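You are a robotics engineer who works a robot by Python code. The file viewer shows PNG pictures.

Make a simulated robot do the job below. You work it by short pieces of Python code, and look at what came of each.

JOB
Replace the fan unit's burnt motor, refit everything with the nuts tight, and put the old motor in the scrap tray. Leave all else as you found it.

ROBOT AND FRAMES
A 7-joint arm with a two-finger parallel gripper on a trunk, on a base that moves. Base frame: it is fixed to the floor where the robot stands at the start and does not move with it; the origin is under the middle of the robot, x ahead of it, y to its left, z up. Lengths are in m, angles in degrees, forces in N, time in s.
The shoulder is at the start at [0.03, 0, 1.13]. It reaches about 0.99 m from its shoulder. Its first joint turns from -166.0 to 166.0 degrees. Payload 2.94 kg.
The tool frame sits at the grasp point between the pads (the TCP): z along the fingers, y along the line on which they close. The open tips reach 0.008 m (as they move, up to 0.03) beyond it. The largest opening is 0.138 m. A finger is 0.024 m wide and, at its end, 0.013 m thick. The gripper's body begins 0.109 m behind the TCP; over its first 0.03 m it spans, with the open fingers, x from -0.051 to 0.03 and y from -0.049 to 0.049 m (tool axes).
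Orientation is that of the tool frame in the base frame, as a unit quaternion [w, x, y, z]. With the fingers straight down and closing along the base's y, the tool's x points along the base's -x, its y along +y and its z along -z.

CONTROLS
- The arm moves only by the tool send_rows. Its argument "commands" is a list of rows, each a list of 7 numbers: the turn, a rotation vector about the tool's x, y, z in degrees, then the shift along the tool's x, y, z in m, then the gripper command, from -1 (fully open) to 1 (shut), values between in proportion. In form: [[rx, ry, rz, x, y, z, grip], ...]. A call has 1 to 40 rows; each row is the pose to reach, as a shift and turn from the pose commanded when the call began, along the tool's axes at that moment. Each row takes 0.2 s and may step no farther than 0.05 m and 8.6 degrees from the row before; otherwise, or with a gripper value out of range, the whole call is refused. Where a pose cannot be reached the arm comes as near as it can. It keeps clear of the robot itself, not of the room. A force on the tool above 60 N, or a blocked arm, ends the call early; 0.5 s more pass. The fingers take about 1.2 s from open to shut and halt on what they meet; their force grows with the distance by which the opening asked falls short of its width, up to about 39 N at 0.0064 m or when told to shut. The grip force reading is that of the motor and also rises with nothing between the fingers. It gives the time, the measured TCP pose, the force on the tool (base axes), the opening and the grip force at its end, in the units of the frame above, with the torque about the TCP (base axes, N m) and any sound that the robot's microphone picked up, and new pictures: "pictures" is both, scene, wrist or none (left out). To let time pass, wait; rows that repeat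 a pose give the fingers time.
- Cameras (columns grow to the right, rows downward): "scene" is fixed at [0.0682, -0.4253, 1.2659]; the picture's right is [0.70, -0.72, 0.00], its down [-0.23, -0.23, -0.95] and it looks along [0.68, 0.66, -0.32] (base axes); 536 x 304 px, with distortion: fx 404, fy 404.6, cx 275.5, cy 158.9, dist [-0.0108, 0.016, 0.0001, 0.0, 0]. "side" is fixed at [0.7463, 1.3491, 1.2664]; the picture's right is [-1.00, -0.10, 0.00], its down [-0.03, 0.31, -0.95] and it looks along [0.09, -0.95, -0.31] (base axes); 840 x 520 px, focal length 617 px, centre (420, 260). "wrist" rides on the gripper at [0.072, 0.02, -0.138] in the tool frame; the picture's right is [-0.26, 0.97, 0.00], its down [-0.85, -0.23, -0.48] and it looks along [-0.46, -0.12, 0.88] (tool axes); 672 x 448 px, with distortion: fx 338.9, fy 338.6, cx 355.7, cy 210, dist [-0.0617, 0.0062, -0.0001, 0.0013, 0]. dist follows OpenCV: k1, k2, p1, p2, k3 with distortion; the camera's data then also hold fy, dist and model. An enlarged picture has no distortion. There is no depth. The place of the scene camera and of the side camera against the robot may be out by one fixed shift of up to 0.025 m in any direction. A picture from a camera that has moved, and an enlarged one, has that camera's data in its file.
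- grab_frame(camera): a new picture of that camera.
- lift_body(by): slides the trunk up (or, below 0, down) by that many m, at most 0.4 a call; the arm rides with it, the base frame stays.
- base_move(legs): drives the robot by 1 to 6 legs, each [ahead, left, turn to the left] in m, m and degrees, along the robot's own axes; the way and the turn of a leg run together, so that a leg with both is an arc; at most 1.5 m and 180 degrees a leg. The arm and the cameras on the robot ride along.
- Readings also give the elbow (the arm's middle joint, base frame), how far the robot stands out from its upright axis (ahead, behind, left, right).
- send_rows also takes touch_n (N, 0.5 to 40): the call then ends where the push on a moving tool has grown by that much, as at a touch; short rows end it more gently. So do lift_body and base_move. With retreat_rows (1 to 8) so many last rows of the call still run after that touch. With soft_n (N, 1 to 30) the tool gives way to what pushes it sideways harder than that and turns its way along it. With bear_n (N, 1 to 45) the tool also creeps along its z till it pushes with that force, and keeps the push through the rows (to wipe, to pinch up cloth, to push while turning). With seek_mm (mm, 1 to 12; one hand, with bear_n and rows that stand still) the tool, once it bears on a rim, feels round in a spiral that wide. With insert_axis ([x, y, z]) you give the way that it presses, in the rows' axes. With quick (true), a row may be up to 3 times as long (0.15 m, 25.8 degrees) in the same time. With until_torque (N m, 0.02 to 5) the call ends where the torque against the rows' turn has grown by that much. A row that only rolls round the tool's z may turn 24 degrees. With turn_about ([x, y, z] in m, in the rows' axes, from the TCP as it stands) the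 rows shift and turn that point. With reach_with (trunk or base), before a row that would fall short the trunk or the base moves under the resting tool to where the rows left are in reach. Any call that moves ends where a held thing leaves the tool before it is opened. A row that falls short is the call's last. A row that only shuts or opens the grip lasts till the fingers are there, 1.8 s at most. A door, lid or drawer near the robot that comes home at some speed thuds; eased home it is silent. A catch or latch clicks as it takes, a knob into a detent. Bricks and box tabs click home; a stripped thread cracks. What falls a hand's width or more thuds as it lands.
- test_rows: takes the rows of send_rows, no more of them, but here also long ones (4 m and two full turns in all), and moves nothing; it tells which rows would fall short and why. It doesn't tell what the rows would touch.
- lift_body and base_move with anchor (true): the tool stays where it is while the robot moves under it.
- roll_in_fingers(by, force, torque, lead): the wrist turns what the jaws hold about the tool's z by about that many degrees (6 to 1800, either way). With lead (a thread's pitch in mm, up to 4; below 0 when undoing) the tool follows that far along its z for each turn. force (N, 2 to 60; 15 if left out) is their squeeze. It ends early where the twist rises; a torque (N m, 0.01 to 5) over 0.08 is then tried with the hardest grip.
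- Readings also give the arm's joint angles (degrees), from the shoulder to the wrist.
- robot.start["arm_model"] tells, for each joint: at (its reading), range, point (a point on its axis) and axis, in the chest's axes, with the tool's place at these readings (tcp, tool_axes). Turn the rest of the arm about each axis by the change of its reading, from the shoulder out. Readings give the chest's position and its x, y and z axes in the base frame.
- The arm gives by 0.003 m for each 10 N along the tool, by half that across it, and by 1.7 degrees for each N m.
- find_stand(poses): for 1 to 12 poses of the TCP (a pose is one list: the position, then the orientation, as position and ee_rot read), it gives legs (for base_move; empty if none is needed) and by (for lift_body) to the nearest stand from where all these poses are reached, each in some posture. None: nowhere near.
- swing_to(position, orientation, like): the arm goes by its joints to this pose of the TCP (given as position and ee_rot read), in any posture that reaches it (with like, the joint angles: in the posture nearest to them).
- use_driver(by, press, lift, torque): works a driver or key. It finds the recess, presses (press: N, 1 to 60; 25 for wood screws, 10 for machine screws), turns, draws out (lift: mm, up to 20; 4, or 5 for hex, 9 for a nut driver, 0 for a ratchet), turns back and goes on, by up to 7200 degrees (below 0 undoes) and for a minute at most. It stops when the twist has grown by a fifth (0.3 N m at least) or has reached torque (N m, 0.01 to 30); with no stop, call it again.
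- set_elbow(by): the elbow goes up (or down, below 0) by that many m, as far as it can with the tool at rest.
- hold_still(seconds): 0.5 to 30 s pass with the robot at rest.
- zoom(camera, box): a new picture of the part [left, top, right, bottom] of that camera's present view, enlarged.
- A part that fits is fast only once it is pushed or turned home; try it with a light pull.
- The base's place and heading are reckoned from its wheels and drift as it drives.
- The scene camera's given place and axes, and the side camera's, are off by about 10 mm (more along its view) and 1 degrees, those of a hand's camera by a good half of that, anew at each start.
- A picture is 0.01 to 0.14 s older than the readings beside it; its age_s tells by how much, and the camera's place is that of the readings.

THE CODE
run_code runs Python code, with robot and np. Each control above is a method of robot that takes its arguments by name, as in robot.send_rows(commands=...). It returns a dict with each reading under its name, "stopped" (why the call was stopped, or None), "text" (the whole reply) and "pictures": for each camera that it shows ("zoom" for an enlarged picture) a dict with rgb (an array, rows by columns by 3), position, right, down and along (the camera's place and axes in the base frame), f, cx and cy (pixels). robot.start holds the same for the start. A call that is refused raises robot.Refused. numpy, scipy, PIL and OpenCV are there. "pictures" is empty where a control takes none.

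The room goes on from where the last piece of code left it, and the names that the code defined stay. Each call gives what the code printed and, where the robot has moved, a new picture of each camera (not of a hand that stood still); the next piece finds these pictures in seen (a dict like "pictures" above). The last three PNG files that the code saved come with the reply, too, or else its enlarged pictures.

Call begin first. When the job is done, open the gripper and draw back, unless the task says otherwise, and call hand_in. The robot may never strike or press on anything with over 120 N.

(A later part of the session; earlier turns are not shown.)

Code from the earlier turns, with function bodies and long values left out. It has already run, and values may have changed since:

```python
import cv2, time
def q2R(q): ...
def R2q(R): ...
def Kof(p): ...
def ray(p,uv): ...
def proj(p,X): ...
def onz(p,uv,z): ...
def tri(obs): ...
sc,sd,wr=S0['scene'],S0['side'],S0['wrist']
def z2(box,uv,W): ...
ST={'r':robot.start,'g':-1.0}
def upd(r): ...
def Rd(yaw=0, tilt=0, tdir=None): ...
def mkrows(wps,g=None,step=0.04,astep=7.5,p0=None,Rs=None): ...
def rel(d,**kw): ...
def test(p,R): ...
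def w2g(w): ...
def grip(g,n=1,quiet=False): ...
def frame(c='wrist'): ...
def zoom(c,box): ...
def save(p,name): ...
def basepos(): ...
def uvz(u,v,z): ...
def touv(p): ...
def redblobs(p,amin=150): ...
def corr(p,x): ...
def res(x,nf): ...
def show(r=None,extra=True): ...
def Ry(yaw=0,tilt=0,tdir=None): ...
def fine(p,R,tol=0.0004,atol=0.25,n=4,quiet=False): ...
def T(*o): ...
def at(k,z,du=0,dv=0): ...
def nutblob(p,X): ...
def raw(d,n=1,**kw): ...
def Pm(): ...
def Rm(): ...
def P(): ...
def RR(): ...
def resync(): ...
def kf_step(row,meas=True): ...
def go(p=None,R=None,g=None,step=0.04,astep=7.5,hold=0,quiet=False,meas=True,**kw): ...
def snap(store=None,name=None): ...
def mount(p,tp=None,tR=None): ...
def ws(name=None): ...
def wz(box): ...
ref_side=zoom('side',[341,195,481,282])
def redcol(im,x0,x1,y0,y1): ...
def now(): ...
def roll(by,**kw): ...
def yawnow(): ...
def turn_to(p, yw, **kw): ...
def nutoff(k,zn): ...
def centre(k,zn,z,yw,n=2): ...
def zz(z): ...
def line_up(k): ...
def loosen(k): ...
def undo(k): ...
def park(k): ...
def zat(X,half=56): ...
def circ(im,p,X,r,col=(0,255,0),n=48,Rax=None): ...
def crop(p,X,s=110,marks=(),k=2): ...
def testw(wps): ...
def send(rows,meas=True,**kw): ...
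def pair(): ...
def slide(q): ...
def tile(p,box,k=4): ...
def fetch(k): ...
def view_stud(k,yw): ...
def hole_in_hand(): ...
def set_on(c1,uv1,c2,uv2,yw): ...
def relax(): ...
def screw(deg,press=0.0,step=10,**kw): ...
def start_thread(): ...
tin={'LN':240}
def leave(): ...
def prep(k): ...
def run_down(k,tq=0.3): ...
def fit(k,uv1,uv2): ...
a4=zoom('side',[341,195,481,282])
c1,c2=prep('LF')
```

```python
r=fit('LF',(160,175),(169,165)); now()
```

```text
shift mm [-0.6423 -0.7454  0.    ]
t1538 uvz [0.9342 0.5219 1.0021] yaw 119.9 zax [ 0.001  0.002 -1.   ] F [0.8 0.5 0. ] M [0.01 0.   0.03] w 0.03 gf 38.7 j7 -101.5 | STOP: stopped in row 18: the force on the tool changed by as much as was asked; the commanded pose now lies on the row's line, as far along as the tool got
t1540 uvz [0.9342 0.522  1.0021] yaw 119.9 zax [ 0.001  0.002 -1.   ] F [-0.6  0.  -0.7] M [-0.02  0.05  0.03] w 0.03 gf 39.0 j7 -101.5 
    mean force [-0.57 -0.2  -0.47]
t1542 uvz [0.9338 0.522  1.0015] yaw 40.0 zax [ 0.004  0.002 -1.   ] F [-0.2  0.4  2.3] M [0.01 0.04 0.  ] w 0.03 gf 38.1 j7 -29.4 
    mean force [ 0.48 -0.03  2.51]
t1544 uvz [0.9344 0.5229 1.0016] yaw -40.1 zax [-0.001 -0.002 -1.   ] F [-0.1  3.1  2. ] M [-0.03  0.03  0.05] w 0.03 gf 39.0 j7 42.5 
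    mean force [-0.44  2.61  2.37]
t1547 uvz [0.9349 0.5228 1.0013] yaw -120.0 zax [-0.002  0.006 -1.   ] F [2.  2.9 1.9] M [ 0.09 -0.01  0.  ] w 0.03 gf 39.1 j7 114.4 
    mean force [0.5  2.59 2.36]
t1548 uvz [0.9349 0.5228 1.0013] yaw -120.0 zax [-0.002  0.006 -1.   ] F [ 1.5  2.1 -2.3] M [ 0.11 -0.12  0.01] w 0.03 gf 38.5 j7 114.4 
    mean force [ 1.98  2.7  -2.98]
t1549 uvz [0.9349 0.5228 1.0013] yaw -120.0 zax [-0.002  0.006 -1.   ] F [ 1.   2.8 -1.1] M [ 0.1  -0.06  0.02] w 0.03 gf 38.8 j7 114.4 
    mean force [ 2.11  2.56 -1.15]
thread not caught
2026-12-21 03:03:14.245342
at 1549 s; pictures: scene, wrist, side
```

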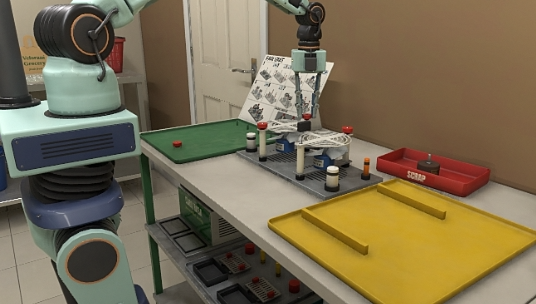

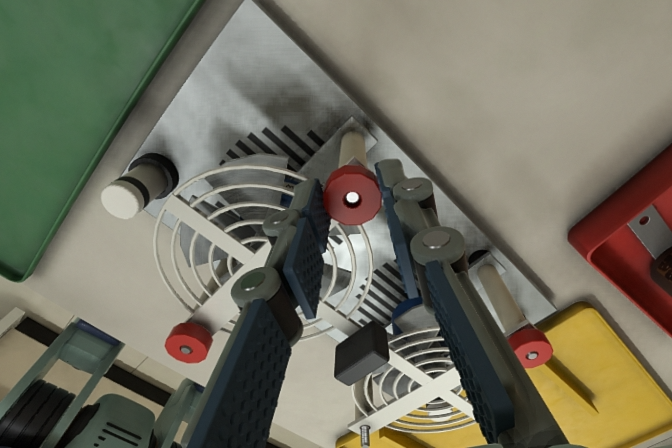

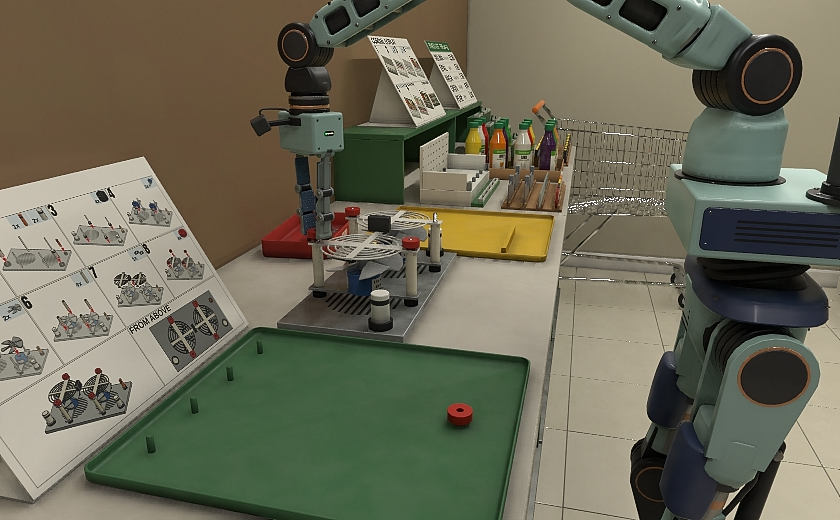

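```python
relax()
r=send([[0,0,0,0,0,-0.0015,1.0]]+[[0,0,0,0,0,-0.003,1.0]]*4,meas=False); show(); fz=r['mean force'][2]
r=send([[0,0,0,0,0,0.0032,1.0]]*3,meas=False); show()
if fz<-4:
    tin['LF']=240; r=run_down('LF')
now()
```

```text
t1553 uvz [0.9349 0.5228 1.0013] yaw -119.9 zax [-0.001  0.004 -1.   ] F [-1.8  2.4 -6.5] M [ 0.01 -0.08 -0.04] w 0.03 gf 39.2 j7 114.4 
    mean force [-2.21  2.13 -5.61]
t1553 uvz [0.9349 0.5228 1.0013] yaw -120.0 zax [ 0.001  0.003 -1.   ] F [-3.3  1.4 -2. ] M [ 0.02 -0.02 -0.03] w 0.03 gf 39.0 j7 114.4 
    mean force [-2.67  2.06 -1.31]
t1619 uvz [0.9357 0.5218 1.0031] yaw -171.0 zax [ 0.001  0.004 -1.   ] F [ 0.5  0.4 -0.9] M [0.02 0.03 0.04] w 0.0448 gf 0.4 j7 162.1 
    mean force [-0.08 -0.12  0.  ]
    fingers rolled 1130.0
    strokes 7
t1641 uvz [0.9346 0.5223 1.0042] yaw -122.3 zax [-0.007  0.    -1.   ] F [-0.1  0.3 -0.3] M [-0.02 -0.    0.01] w 0.0448 gf 0.5 j7 118.0 | STOP: the twist at the wrist rose to the torque asked for
    mean force [-0.06  0.04 -0.08]
    fingers rolled 140.0
    strokes 3
{'LN': 1707.0, 'RF': 1444.0, 'LF': 1510.0} [-18.0, 57.2, -22.5, 62.7, 21.1, 64.1, 118.0]
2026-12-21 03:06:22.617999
at 1641 s; pictures: scene, wrist, side
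```

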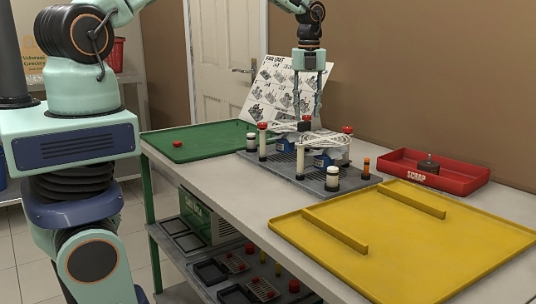

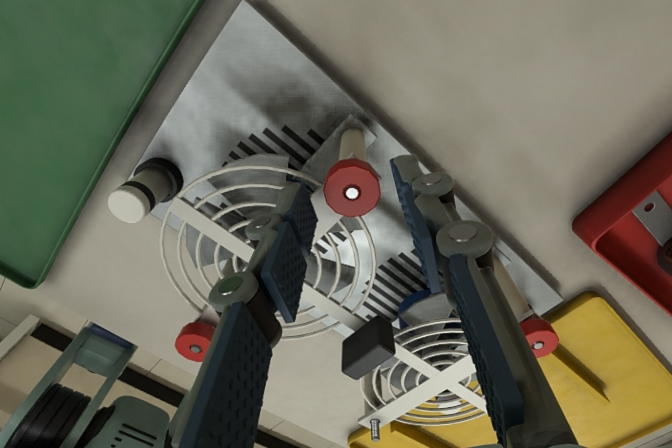

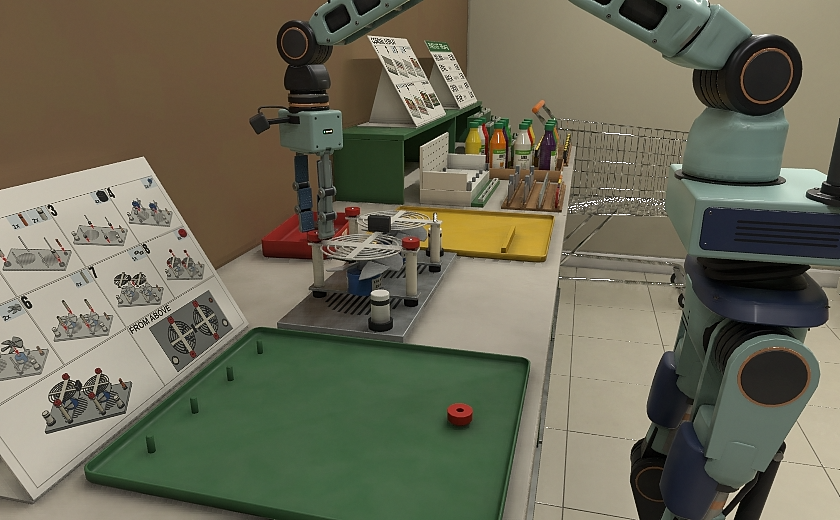

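```python
leave()
c1,c2=prep('RN')
```

```text
off [-1.2198 -2.3744]
off [1.3728 0.2241]
t1656 uvz [0.6311 0.829  0.8878] yaw -0.3 zax [ 0.002 -0.002 -1.   ] F [ 0.2 -0.3  0.7] M [ 0.   -0.02  0.  ] w 0.0301 gf 38.8 j7 52.5 
    mean force [-0.03  0.17  0.2 ]
in hand (tool axes) mm [ 0.2116 -0.9645 23.5002]
t1668 uvz [0.7716 0.3461 1.0606] yaw 120.1 zax [-0.002  0.005 -1.   ] F [ 0.5 -1.1  0.6] M [-0.02  0.03  0.05] w 0.0301 gf 38.8 j7 -121.3 
    mean force [-0.13  0.18  0.06]
at 1668 s; pictures: scene, wrist, side, chk.png
```

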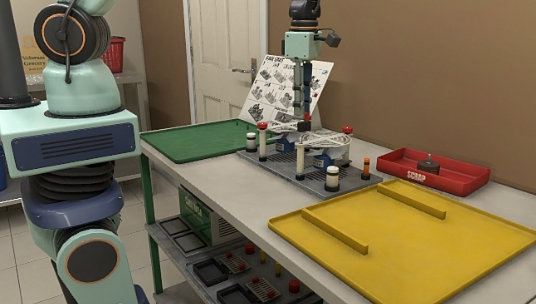

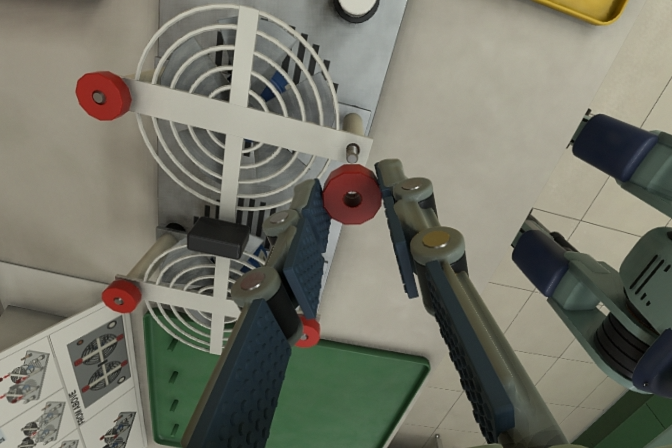

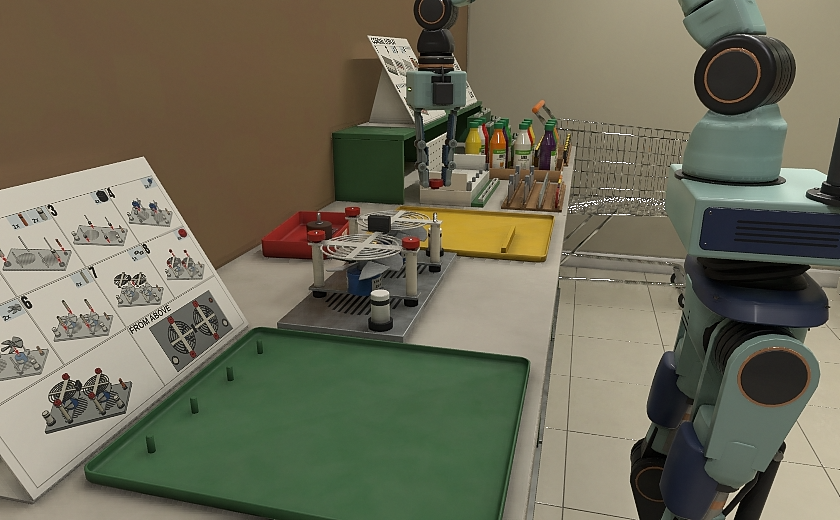

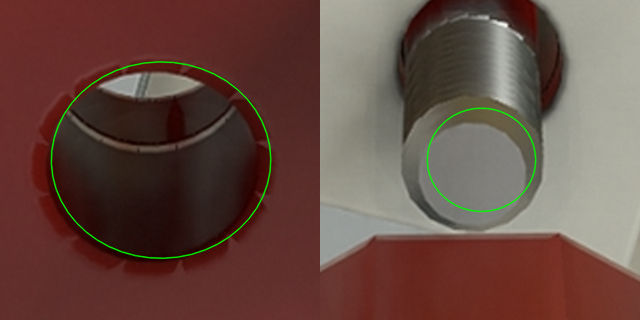

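```python
def start_thread():
    relax()
    r=send([[0,0,0,0,0,0.0012,1.0]]*3,meas=False); show()
    for i in range(3):
        r=screw(80,step=8,until_torque=0.15); show()
        if r['stopped']: return False
    r=send([[0,0,0,0,0,-0.002,1.0]]+[[0,0,0,0,0,-0.0038,1.0]]*4,meas=False); show(); fz=r['mean force'][2]
    r=send([[0,0,0,0,0,0.003,1.0]]*3,meas=False); show()
    return fz<-3
r=fit('RN',(151,166),(152,173)); now()
```

```text
shift mm [-0.2289  0.7389  0.    ]
t1675 uvz [0.7708 0.347  1.0011] yaw 120.1 zax [-0.002  0.005 -1.   ] F [-1.1  0.1  0.2] M [0.03 0.05 0.01] w 0.0301 gf 38.7 j7 -118.8 | STOP: stopped in row 18: the force on the tool changed by as much as was asked; the commanded pose now lies on the row's line, as far along as the tool got
t1676 uvz [0.7709 0.347  1.0011] yaw 120.1 zax [-0.006  0.001 -1.   ] F [-2.3 -2.4 -0.4] M [-0.02  0.09 -0.03] w 0.0301 gf 38.3 j7 -118.6 
    mean force [-1.34 -2.44  0.  ]
t1679 uvz [0.7712 0.3468 1.0008] yaw 39.9 zax [ 0.003  0.003 -1.   ] F [-2.7 -1.7  2.5] M [0.03 0.02 0.  ] w 0.0301 gf 39.0 j7 -51.5 
    mean force [-1.04 -2.31  2.12]
t1681 uvz [0.7709 0.3465 1.0011] yaw -40.1 zax [ 0.004 -0.001 -1.   ] F [-0.9 -2.1  2.5] M [-0.01 -0.    0.04] w 0.0301 gf 38.8 j7 15.7 
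    mean force [-1.47 -2.55  2.  ]
t1684 uvz [0.7705 0.3463 1.0008] yaw -120.3 zax [ 0.003 -0.001 -1.   ] F [-2.3 -3.   2.3] M [-0.02 -0.    0.03] w 0.0301 gf 38.7 j7 82.0 
    mean force [-2.35 -2.16  2.87]
t1685 uvz [0.7704 0.3464 1.0009] yaw -120.2 zax [ 0.001 -0.004 -1.   ] F [-0.4 -2.8 -6.5] M [-0.08 -0.05  0.01] w 0.0301 gf 39.7 j7 82.2 
    mean force [-1.01 -2.86 -6.38]
t1686 uvz [0.7704 0.3464 1.0009] yaw -120.2 zax [ 0.001 -0.004 -1.   ] F [-0.8 -2.5  0.6] M [-0.06  0.   -0.02] w 0.0301 gf 39.2 j7 82.2 
    mean force [-1.36 -2.99  0.58]
t1754 uvz [0.7701 0.3474 1.0005] yaw 149.3 zax [ 0.008 -0.01  -1.   ] F [0.3 0.2 0.4] M [ 0.   -0.01  0.  ] w 0.0448 gf 0.0 j7 164.2 
    mean force [-0.04 -0.2  -0.08]
    fingers rolled 1170.0
    strokes 8
t1784 uvz [0.7702 0.3475 1.0005] yaw -33.7 zax [ 0.001 -0.013 -1.   ] F [-0.  -0.5 -0.3] M [ 0.01  0.01 -0.03] w 0.0448 gf 0.1 j7 16.4 | STOP: the twist at the wrist rose to the torque asked for
    mean force [-0.03  0.06  0.08]
    fingers rolled 180.0
    strokes 4
{'LN': 1707.0, 'RF': 1444.0, 'LF': 1510.0, 'RN': 1590.0} [4.5, 33.7, -9.1, 106.0, 6.8, 40.5, 16.4]
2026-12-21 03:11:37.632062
at 1784 s; pictures: scene, wrist, side
```

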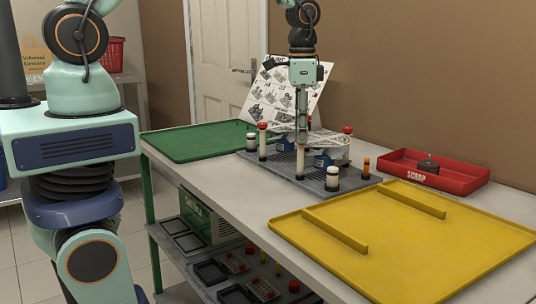

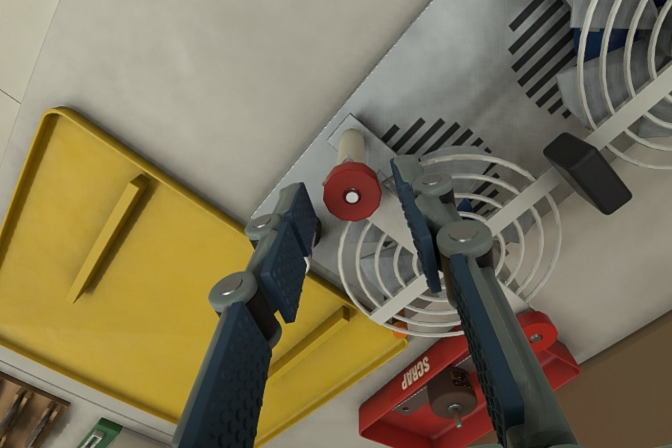

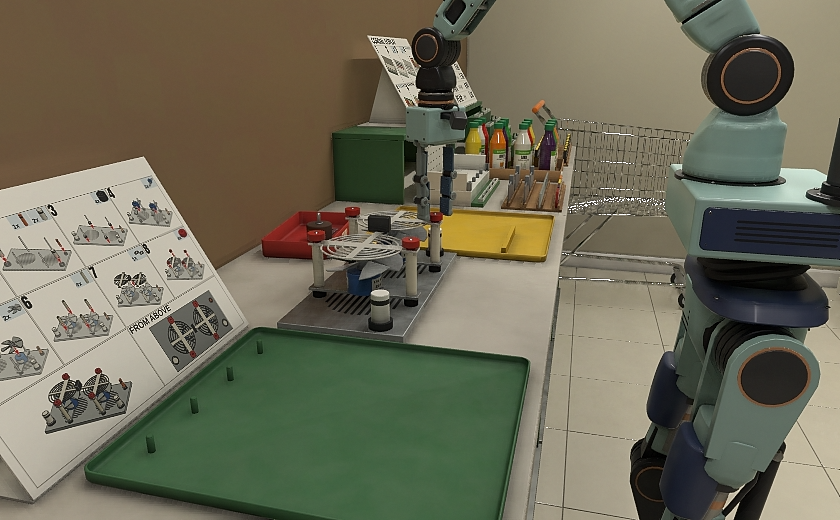

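```python
def check(k,lim=0.35):
    go(at(k,1.04),Ry(0),g=w2g(0.046),quiet=True)
    go(at(k,1.012),Ry(0),step=0.015,quiet=True)
    centre(k,0.974,1.012,0)
    q=P(); q[2]=0.9975; r=go(q,Ry(0),step=0.004,touch_n=4,quiet=True)
    if r['stopped']: return
    centre(k,0.974,0.9975,0)
    r=grip(1.0,quiet=True); out=[(0,r['moment'][2],r['gripper_width'])]
    for i in range(30):
        r=send([[0,0,1.0,0,0,0,1.0]]*2,meas=False); out.append((i+1,r['moment'][2],r['gripper_width']))
        if 'sound' in r['text']: print(r['text'])
        if r['moment'][2]>=lim or r['stopped']: break
    print(k,out)
    grip(w2g(0.046),quiet=True); q=P(); q[2]=1.04; go(q,Ry(0),step=0.015,astep=3,quiet=True)
leave()
check('RN'); check('LF')
```

```text
centred, last off [ 0.54 -0.26] at [0.7706 0.3461 1.012 ]
centred, last off [ 0.28 -0.17] at [0.77   0.3459 0.9975]
RN [(0, 0.06, 0.0292), (1, 0.29, 0.0292), (2, 0.41, 0.0292)]
centred, last off [-0.35 -0.39] at [0.9348 0.5221 1.012 ]
centred, last off [-0.54 -0.25] at [0.9345 0.5223 0.9975]
LF [(0, 0.02, 0.0296), (1, 0.24, 0.0296), (2, 0.26, 0.0296), (3, 0.27, 0.0296), (4, 0.21, 0.0296), (5, 0.16, 0.0296), (6, 0.18, 0.029), (7, 0.12, 0.029), (8, 0.15, 0.029), (9, 0.16, 0.029), (10, 0.13, 0.0286), (11, 0.1, 0.0286), (12, 0.03, 0.0286), (13, -0.02, 0.0286), (14, -0.01, 0.0286), (15, 0.02, 0.0281), (16, 0.12, 0.0281), (17, 0.17, 0.0281), (18, 0.28, 0.0276), (19, 0.33, 0.0276), (20, 0.34, 0.0276), (21, 0.43, 0.0276)]
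at 1819 s; pictures: scene, wrist, side
```

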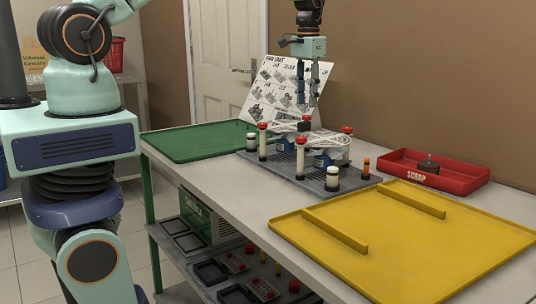

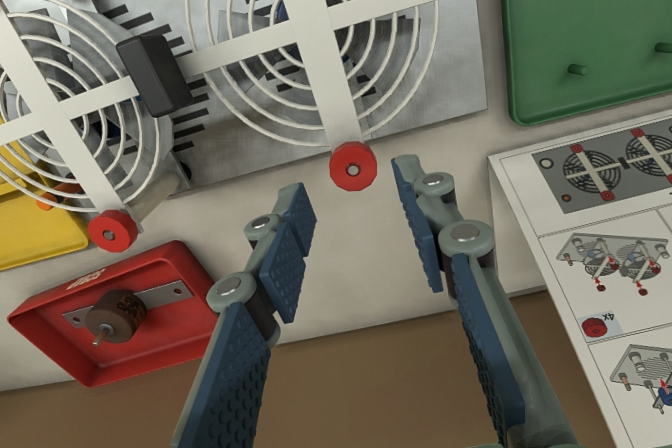

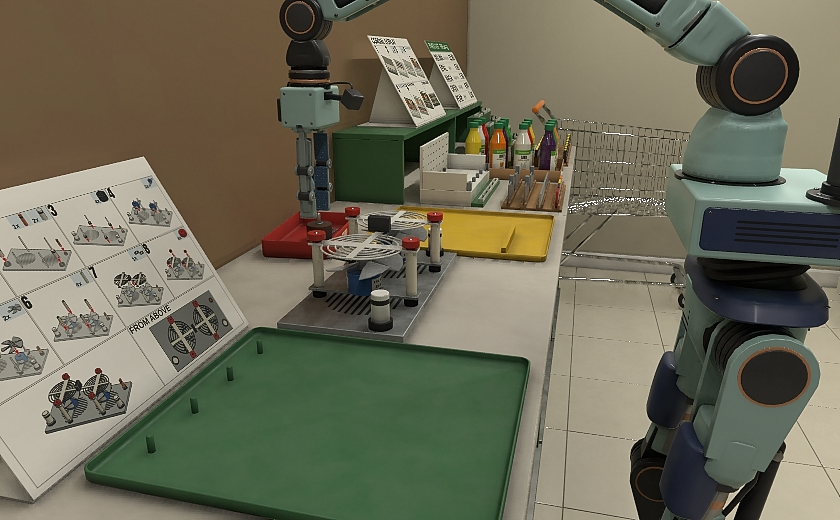

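```python
check('RF'); check('LN')
```

```text
centred, last off [ 0.03 -0.32] at [0.9349 0.3462 1.0121]
centred, last off [-0.06 -0.35] at [0.9346 0.346  0.9975]
RF [(0, -0.05, 0.0301), (1, 0.26, 0.0301), (2, 0.44, 0.0301)]
centred, last off [ 0.32 -0.99] at [0.771  0.5215 1.0116]
centred, last off [-0.71 -0.12] at [0.77   0.522  0.9975]
LN [(0, 0.06, 0.0296), (1, 0.22, 0.0296), (2, 0.52, 0.0296)]
at 1838 s; pictures: scene, wrist, side
```

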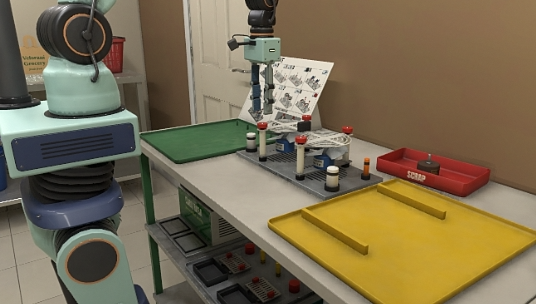

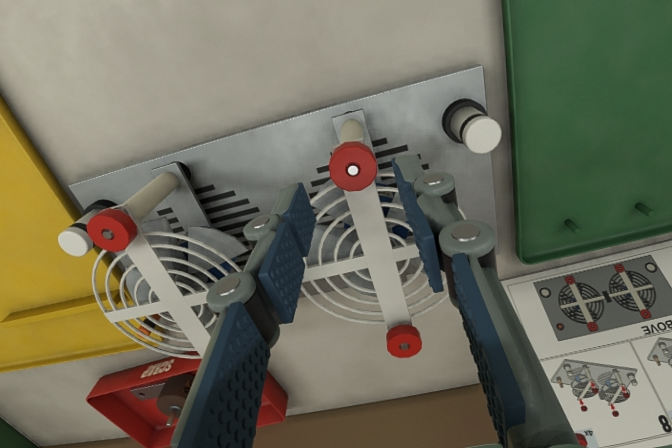

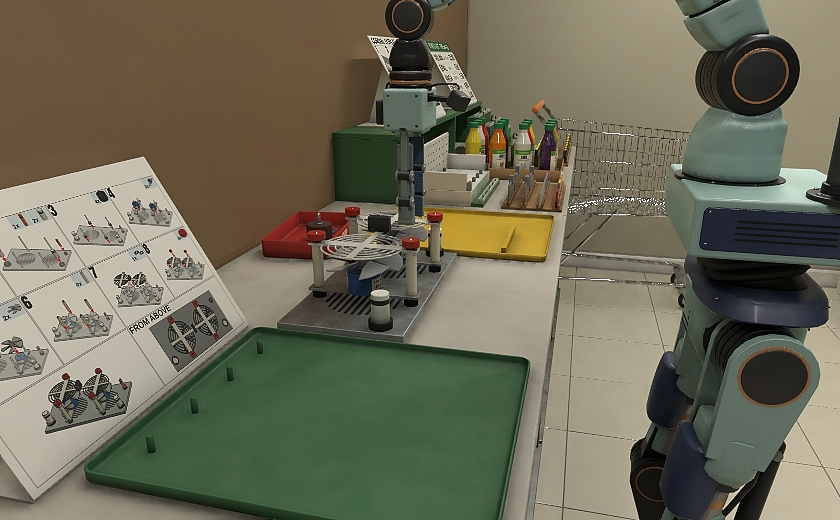

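```python
go(uvz(0.77,0.50,1.12),Ry(0),quiet=True)
go(uvz(0.64,0.46,1.22),Ry(0),g=-1.0,hold=6)
upd(robot.hold_still(seconds=3))
e1=zoom('side',[270,190,470,345]); e2=zoom('scene',[230,105,390,205]); e3=zoom('scene',[360,130,500,210])
fs=frame('side'); fc=frame('scene')
def dif(a,b):
    a=cv2.GaussianBlur(np.asarray(a).astype(np.float32),(3,3),0); b=cv2.GaussianBlur(np.asarray(b).astype(np.float32),(3,3),0)
    return np.clip(np.abs(a-b*a.mean()/b.mean())*3,0,255)
d1=dif(sd['rgb'],fs['rgb']); d2=dif(sc['rgb'],fc['rgb'])
D=np.zeros((520+304,840,3)); D[:520]=d1; D[520:,:536]=d2
save(e1,'e1.png'); save(np.vstack([e2['rgb'],e3['rgb']]),'e2.png'); save(D,'d.png')
```

```text
t1842 uvz [0.6412 0.46   1.221 ] yaw -0.2 zax [-0.002 -0.002 -1.   ] F [-0.8 -0.5 -0.1] M [-0.03  0.03  0.  ] w 0.1378 gf 0.1 j7 3.0 
    mean force [-0.23 -0.    0.38]
at 1845 s; pictures: scene, wrist, side, e1.png, e2.png, d.png
```

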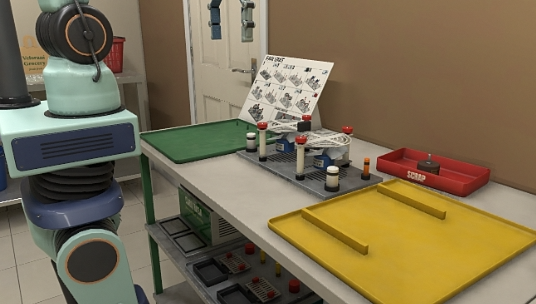

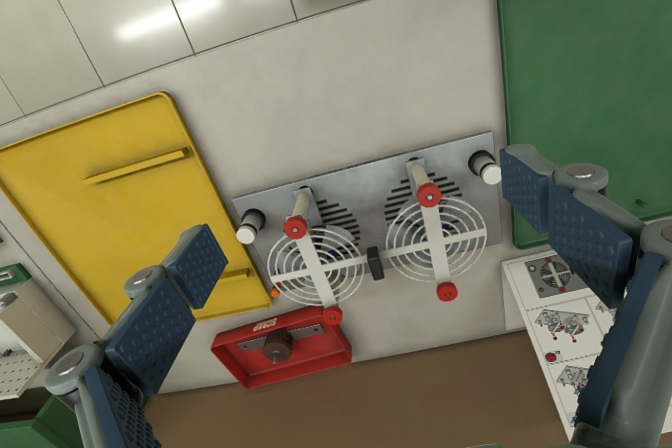

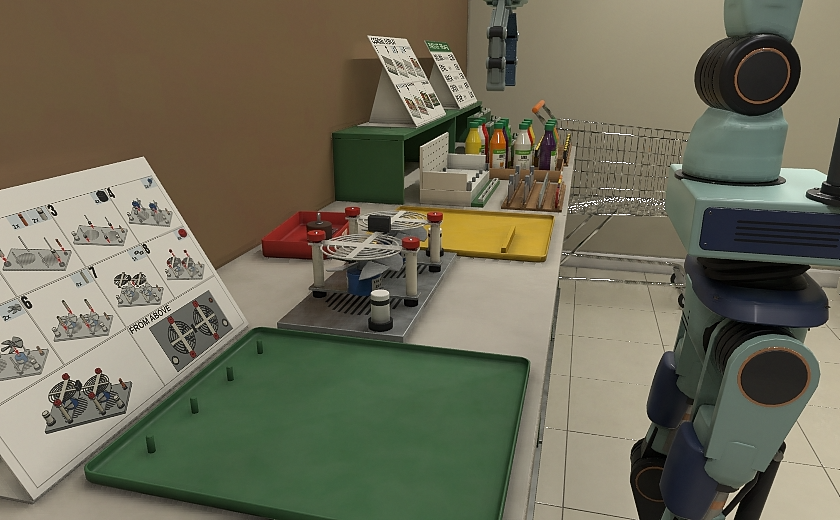

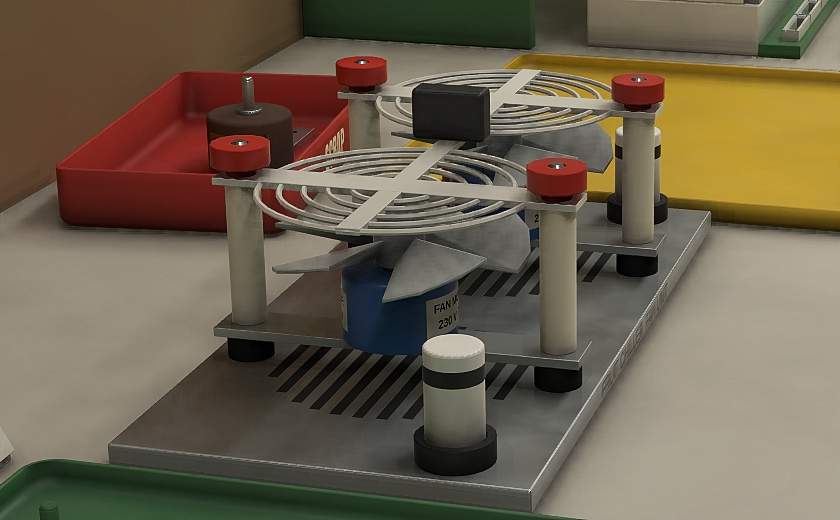

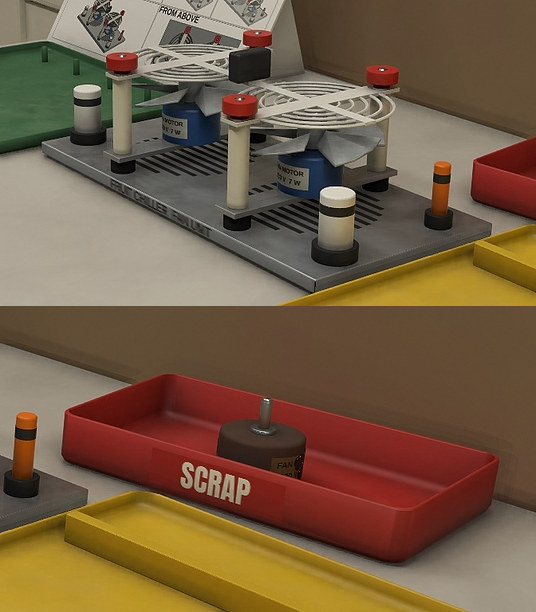

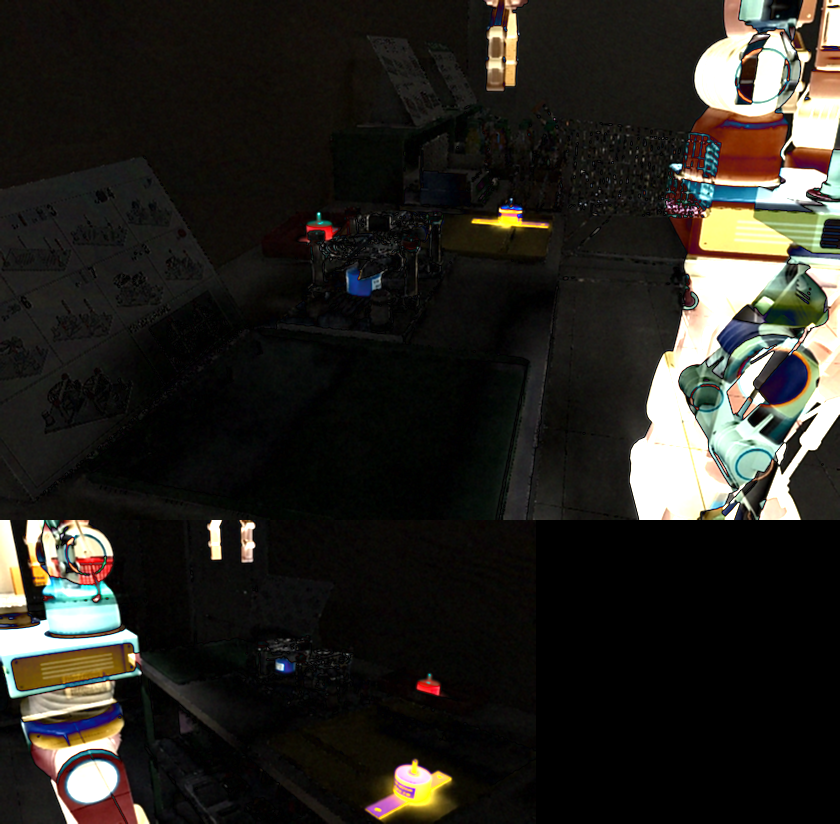

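Request:
hand_in()

```text
Handed in.
```

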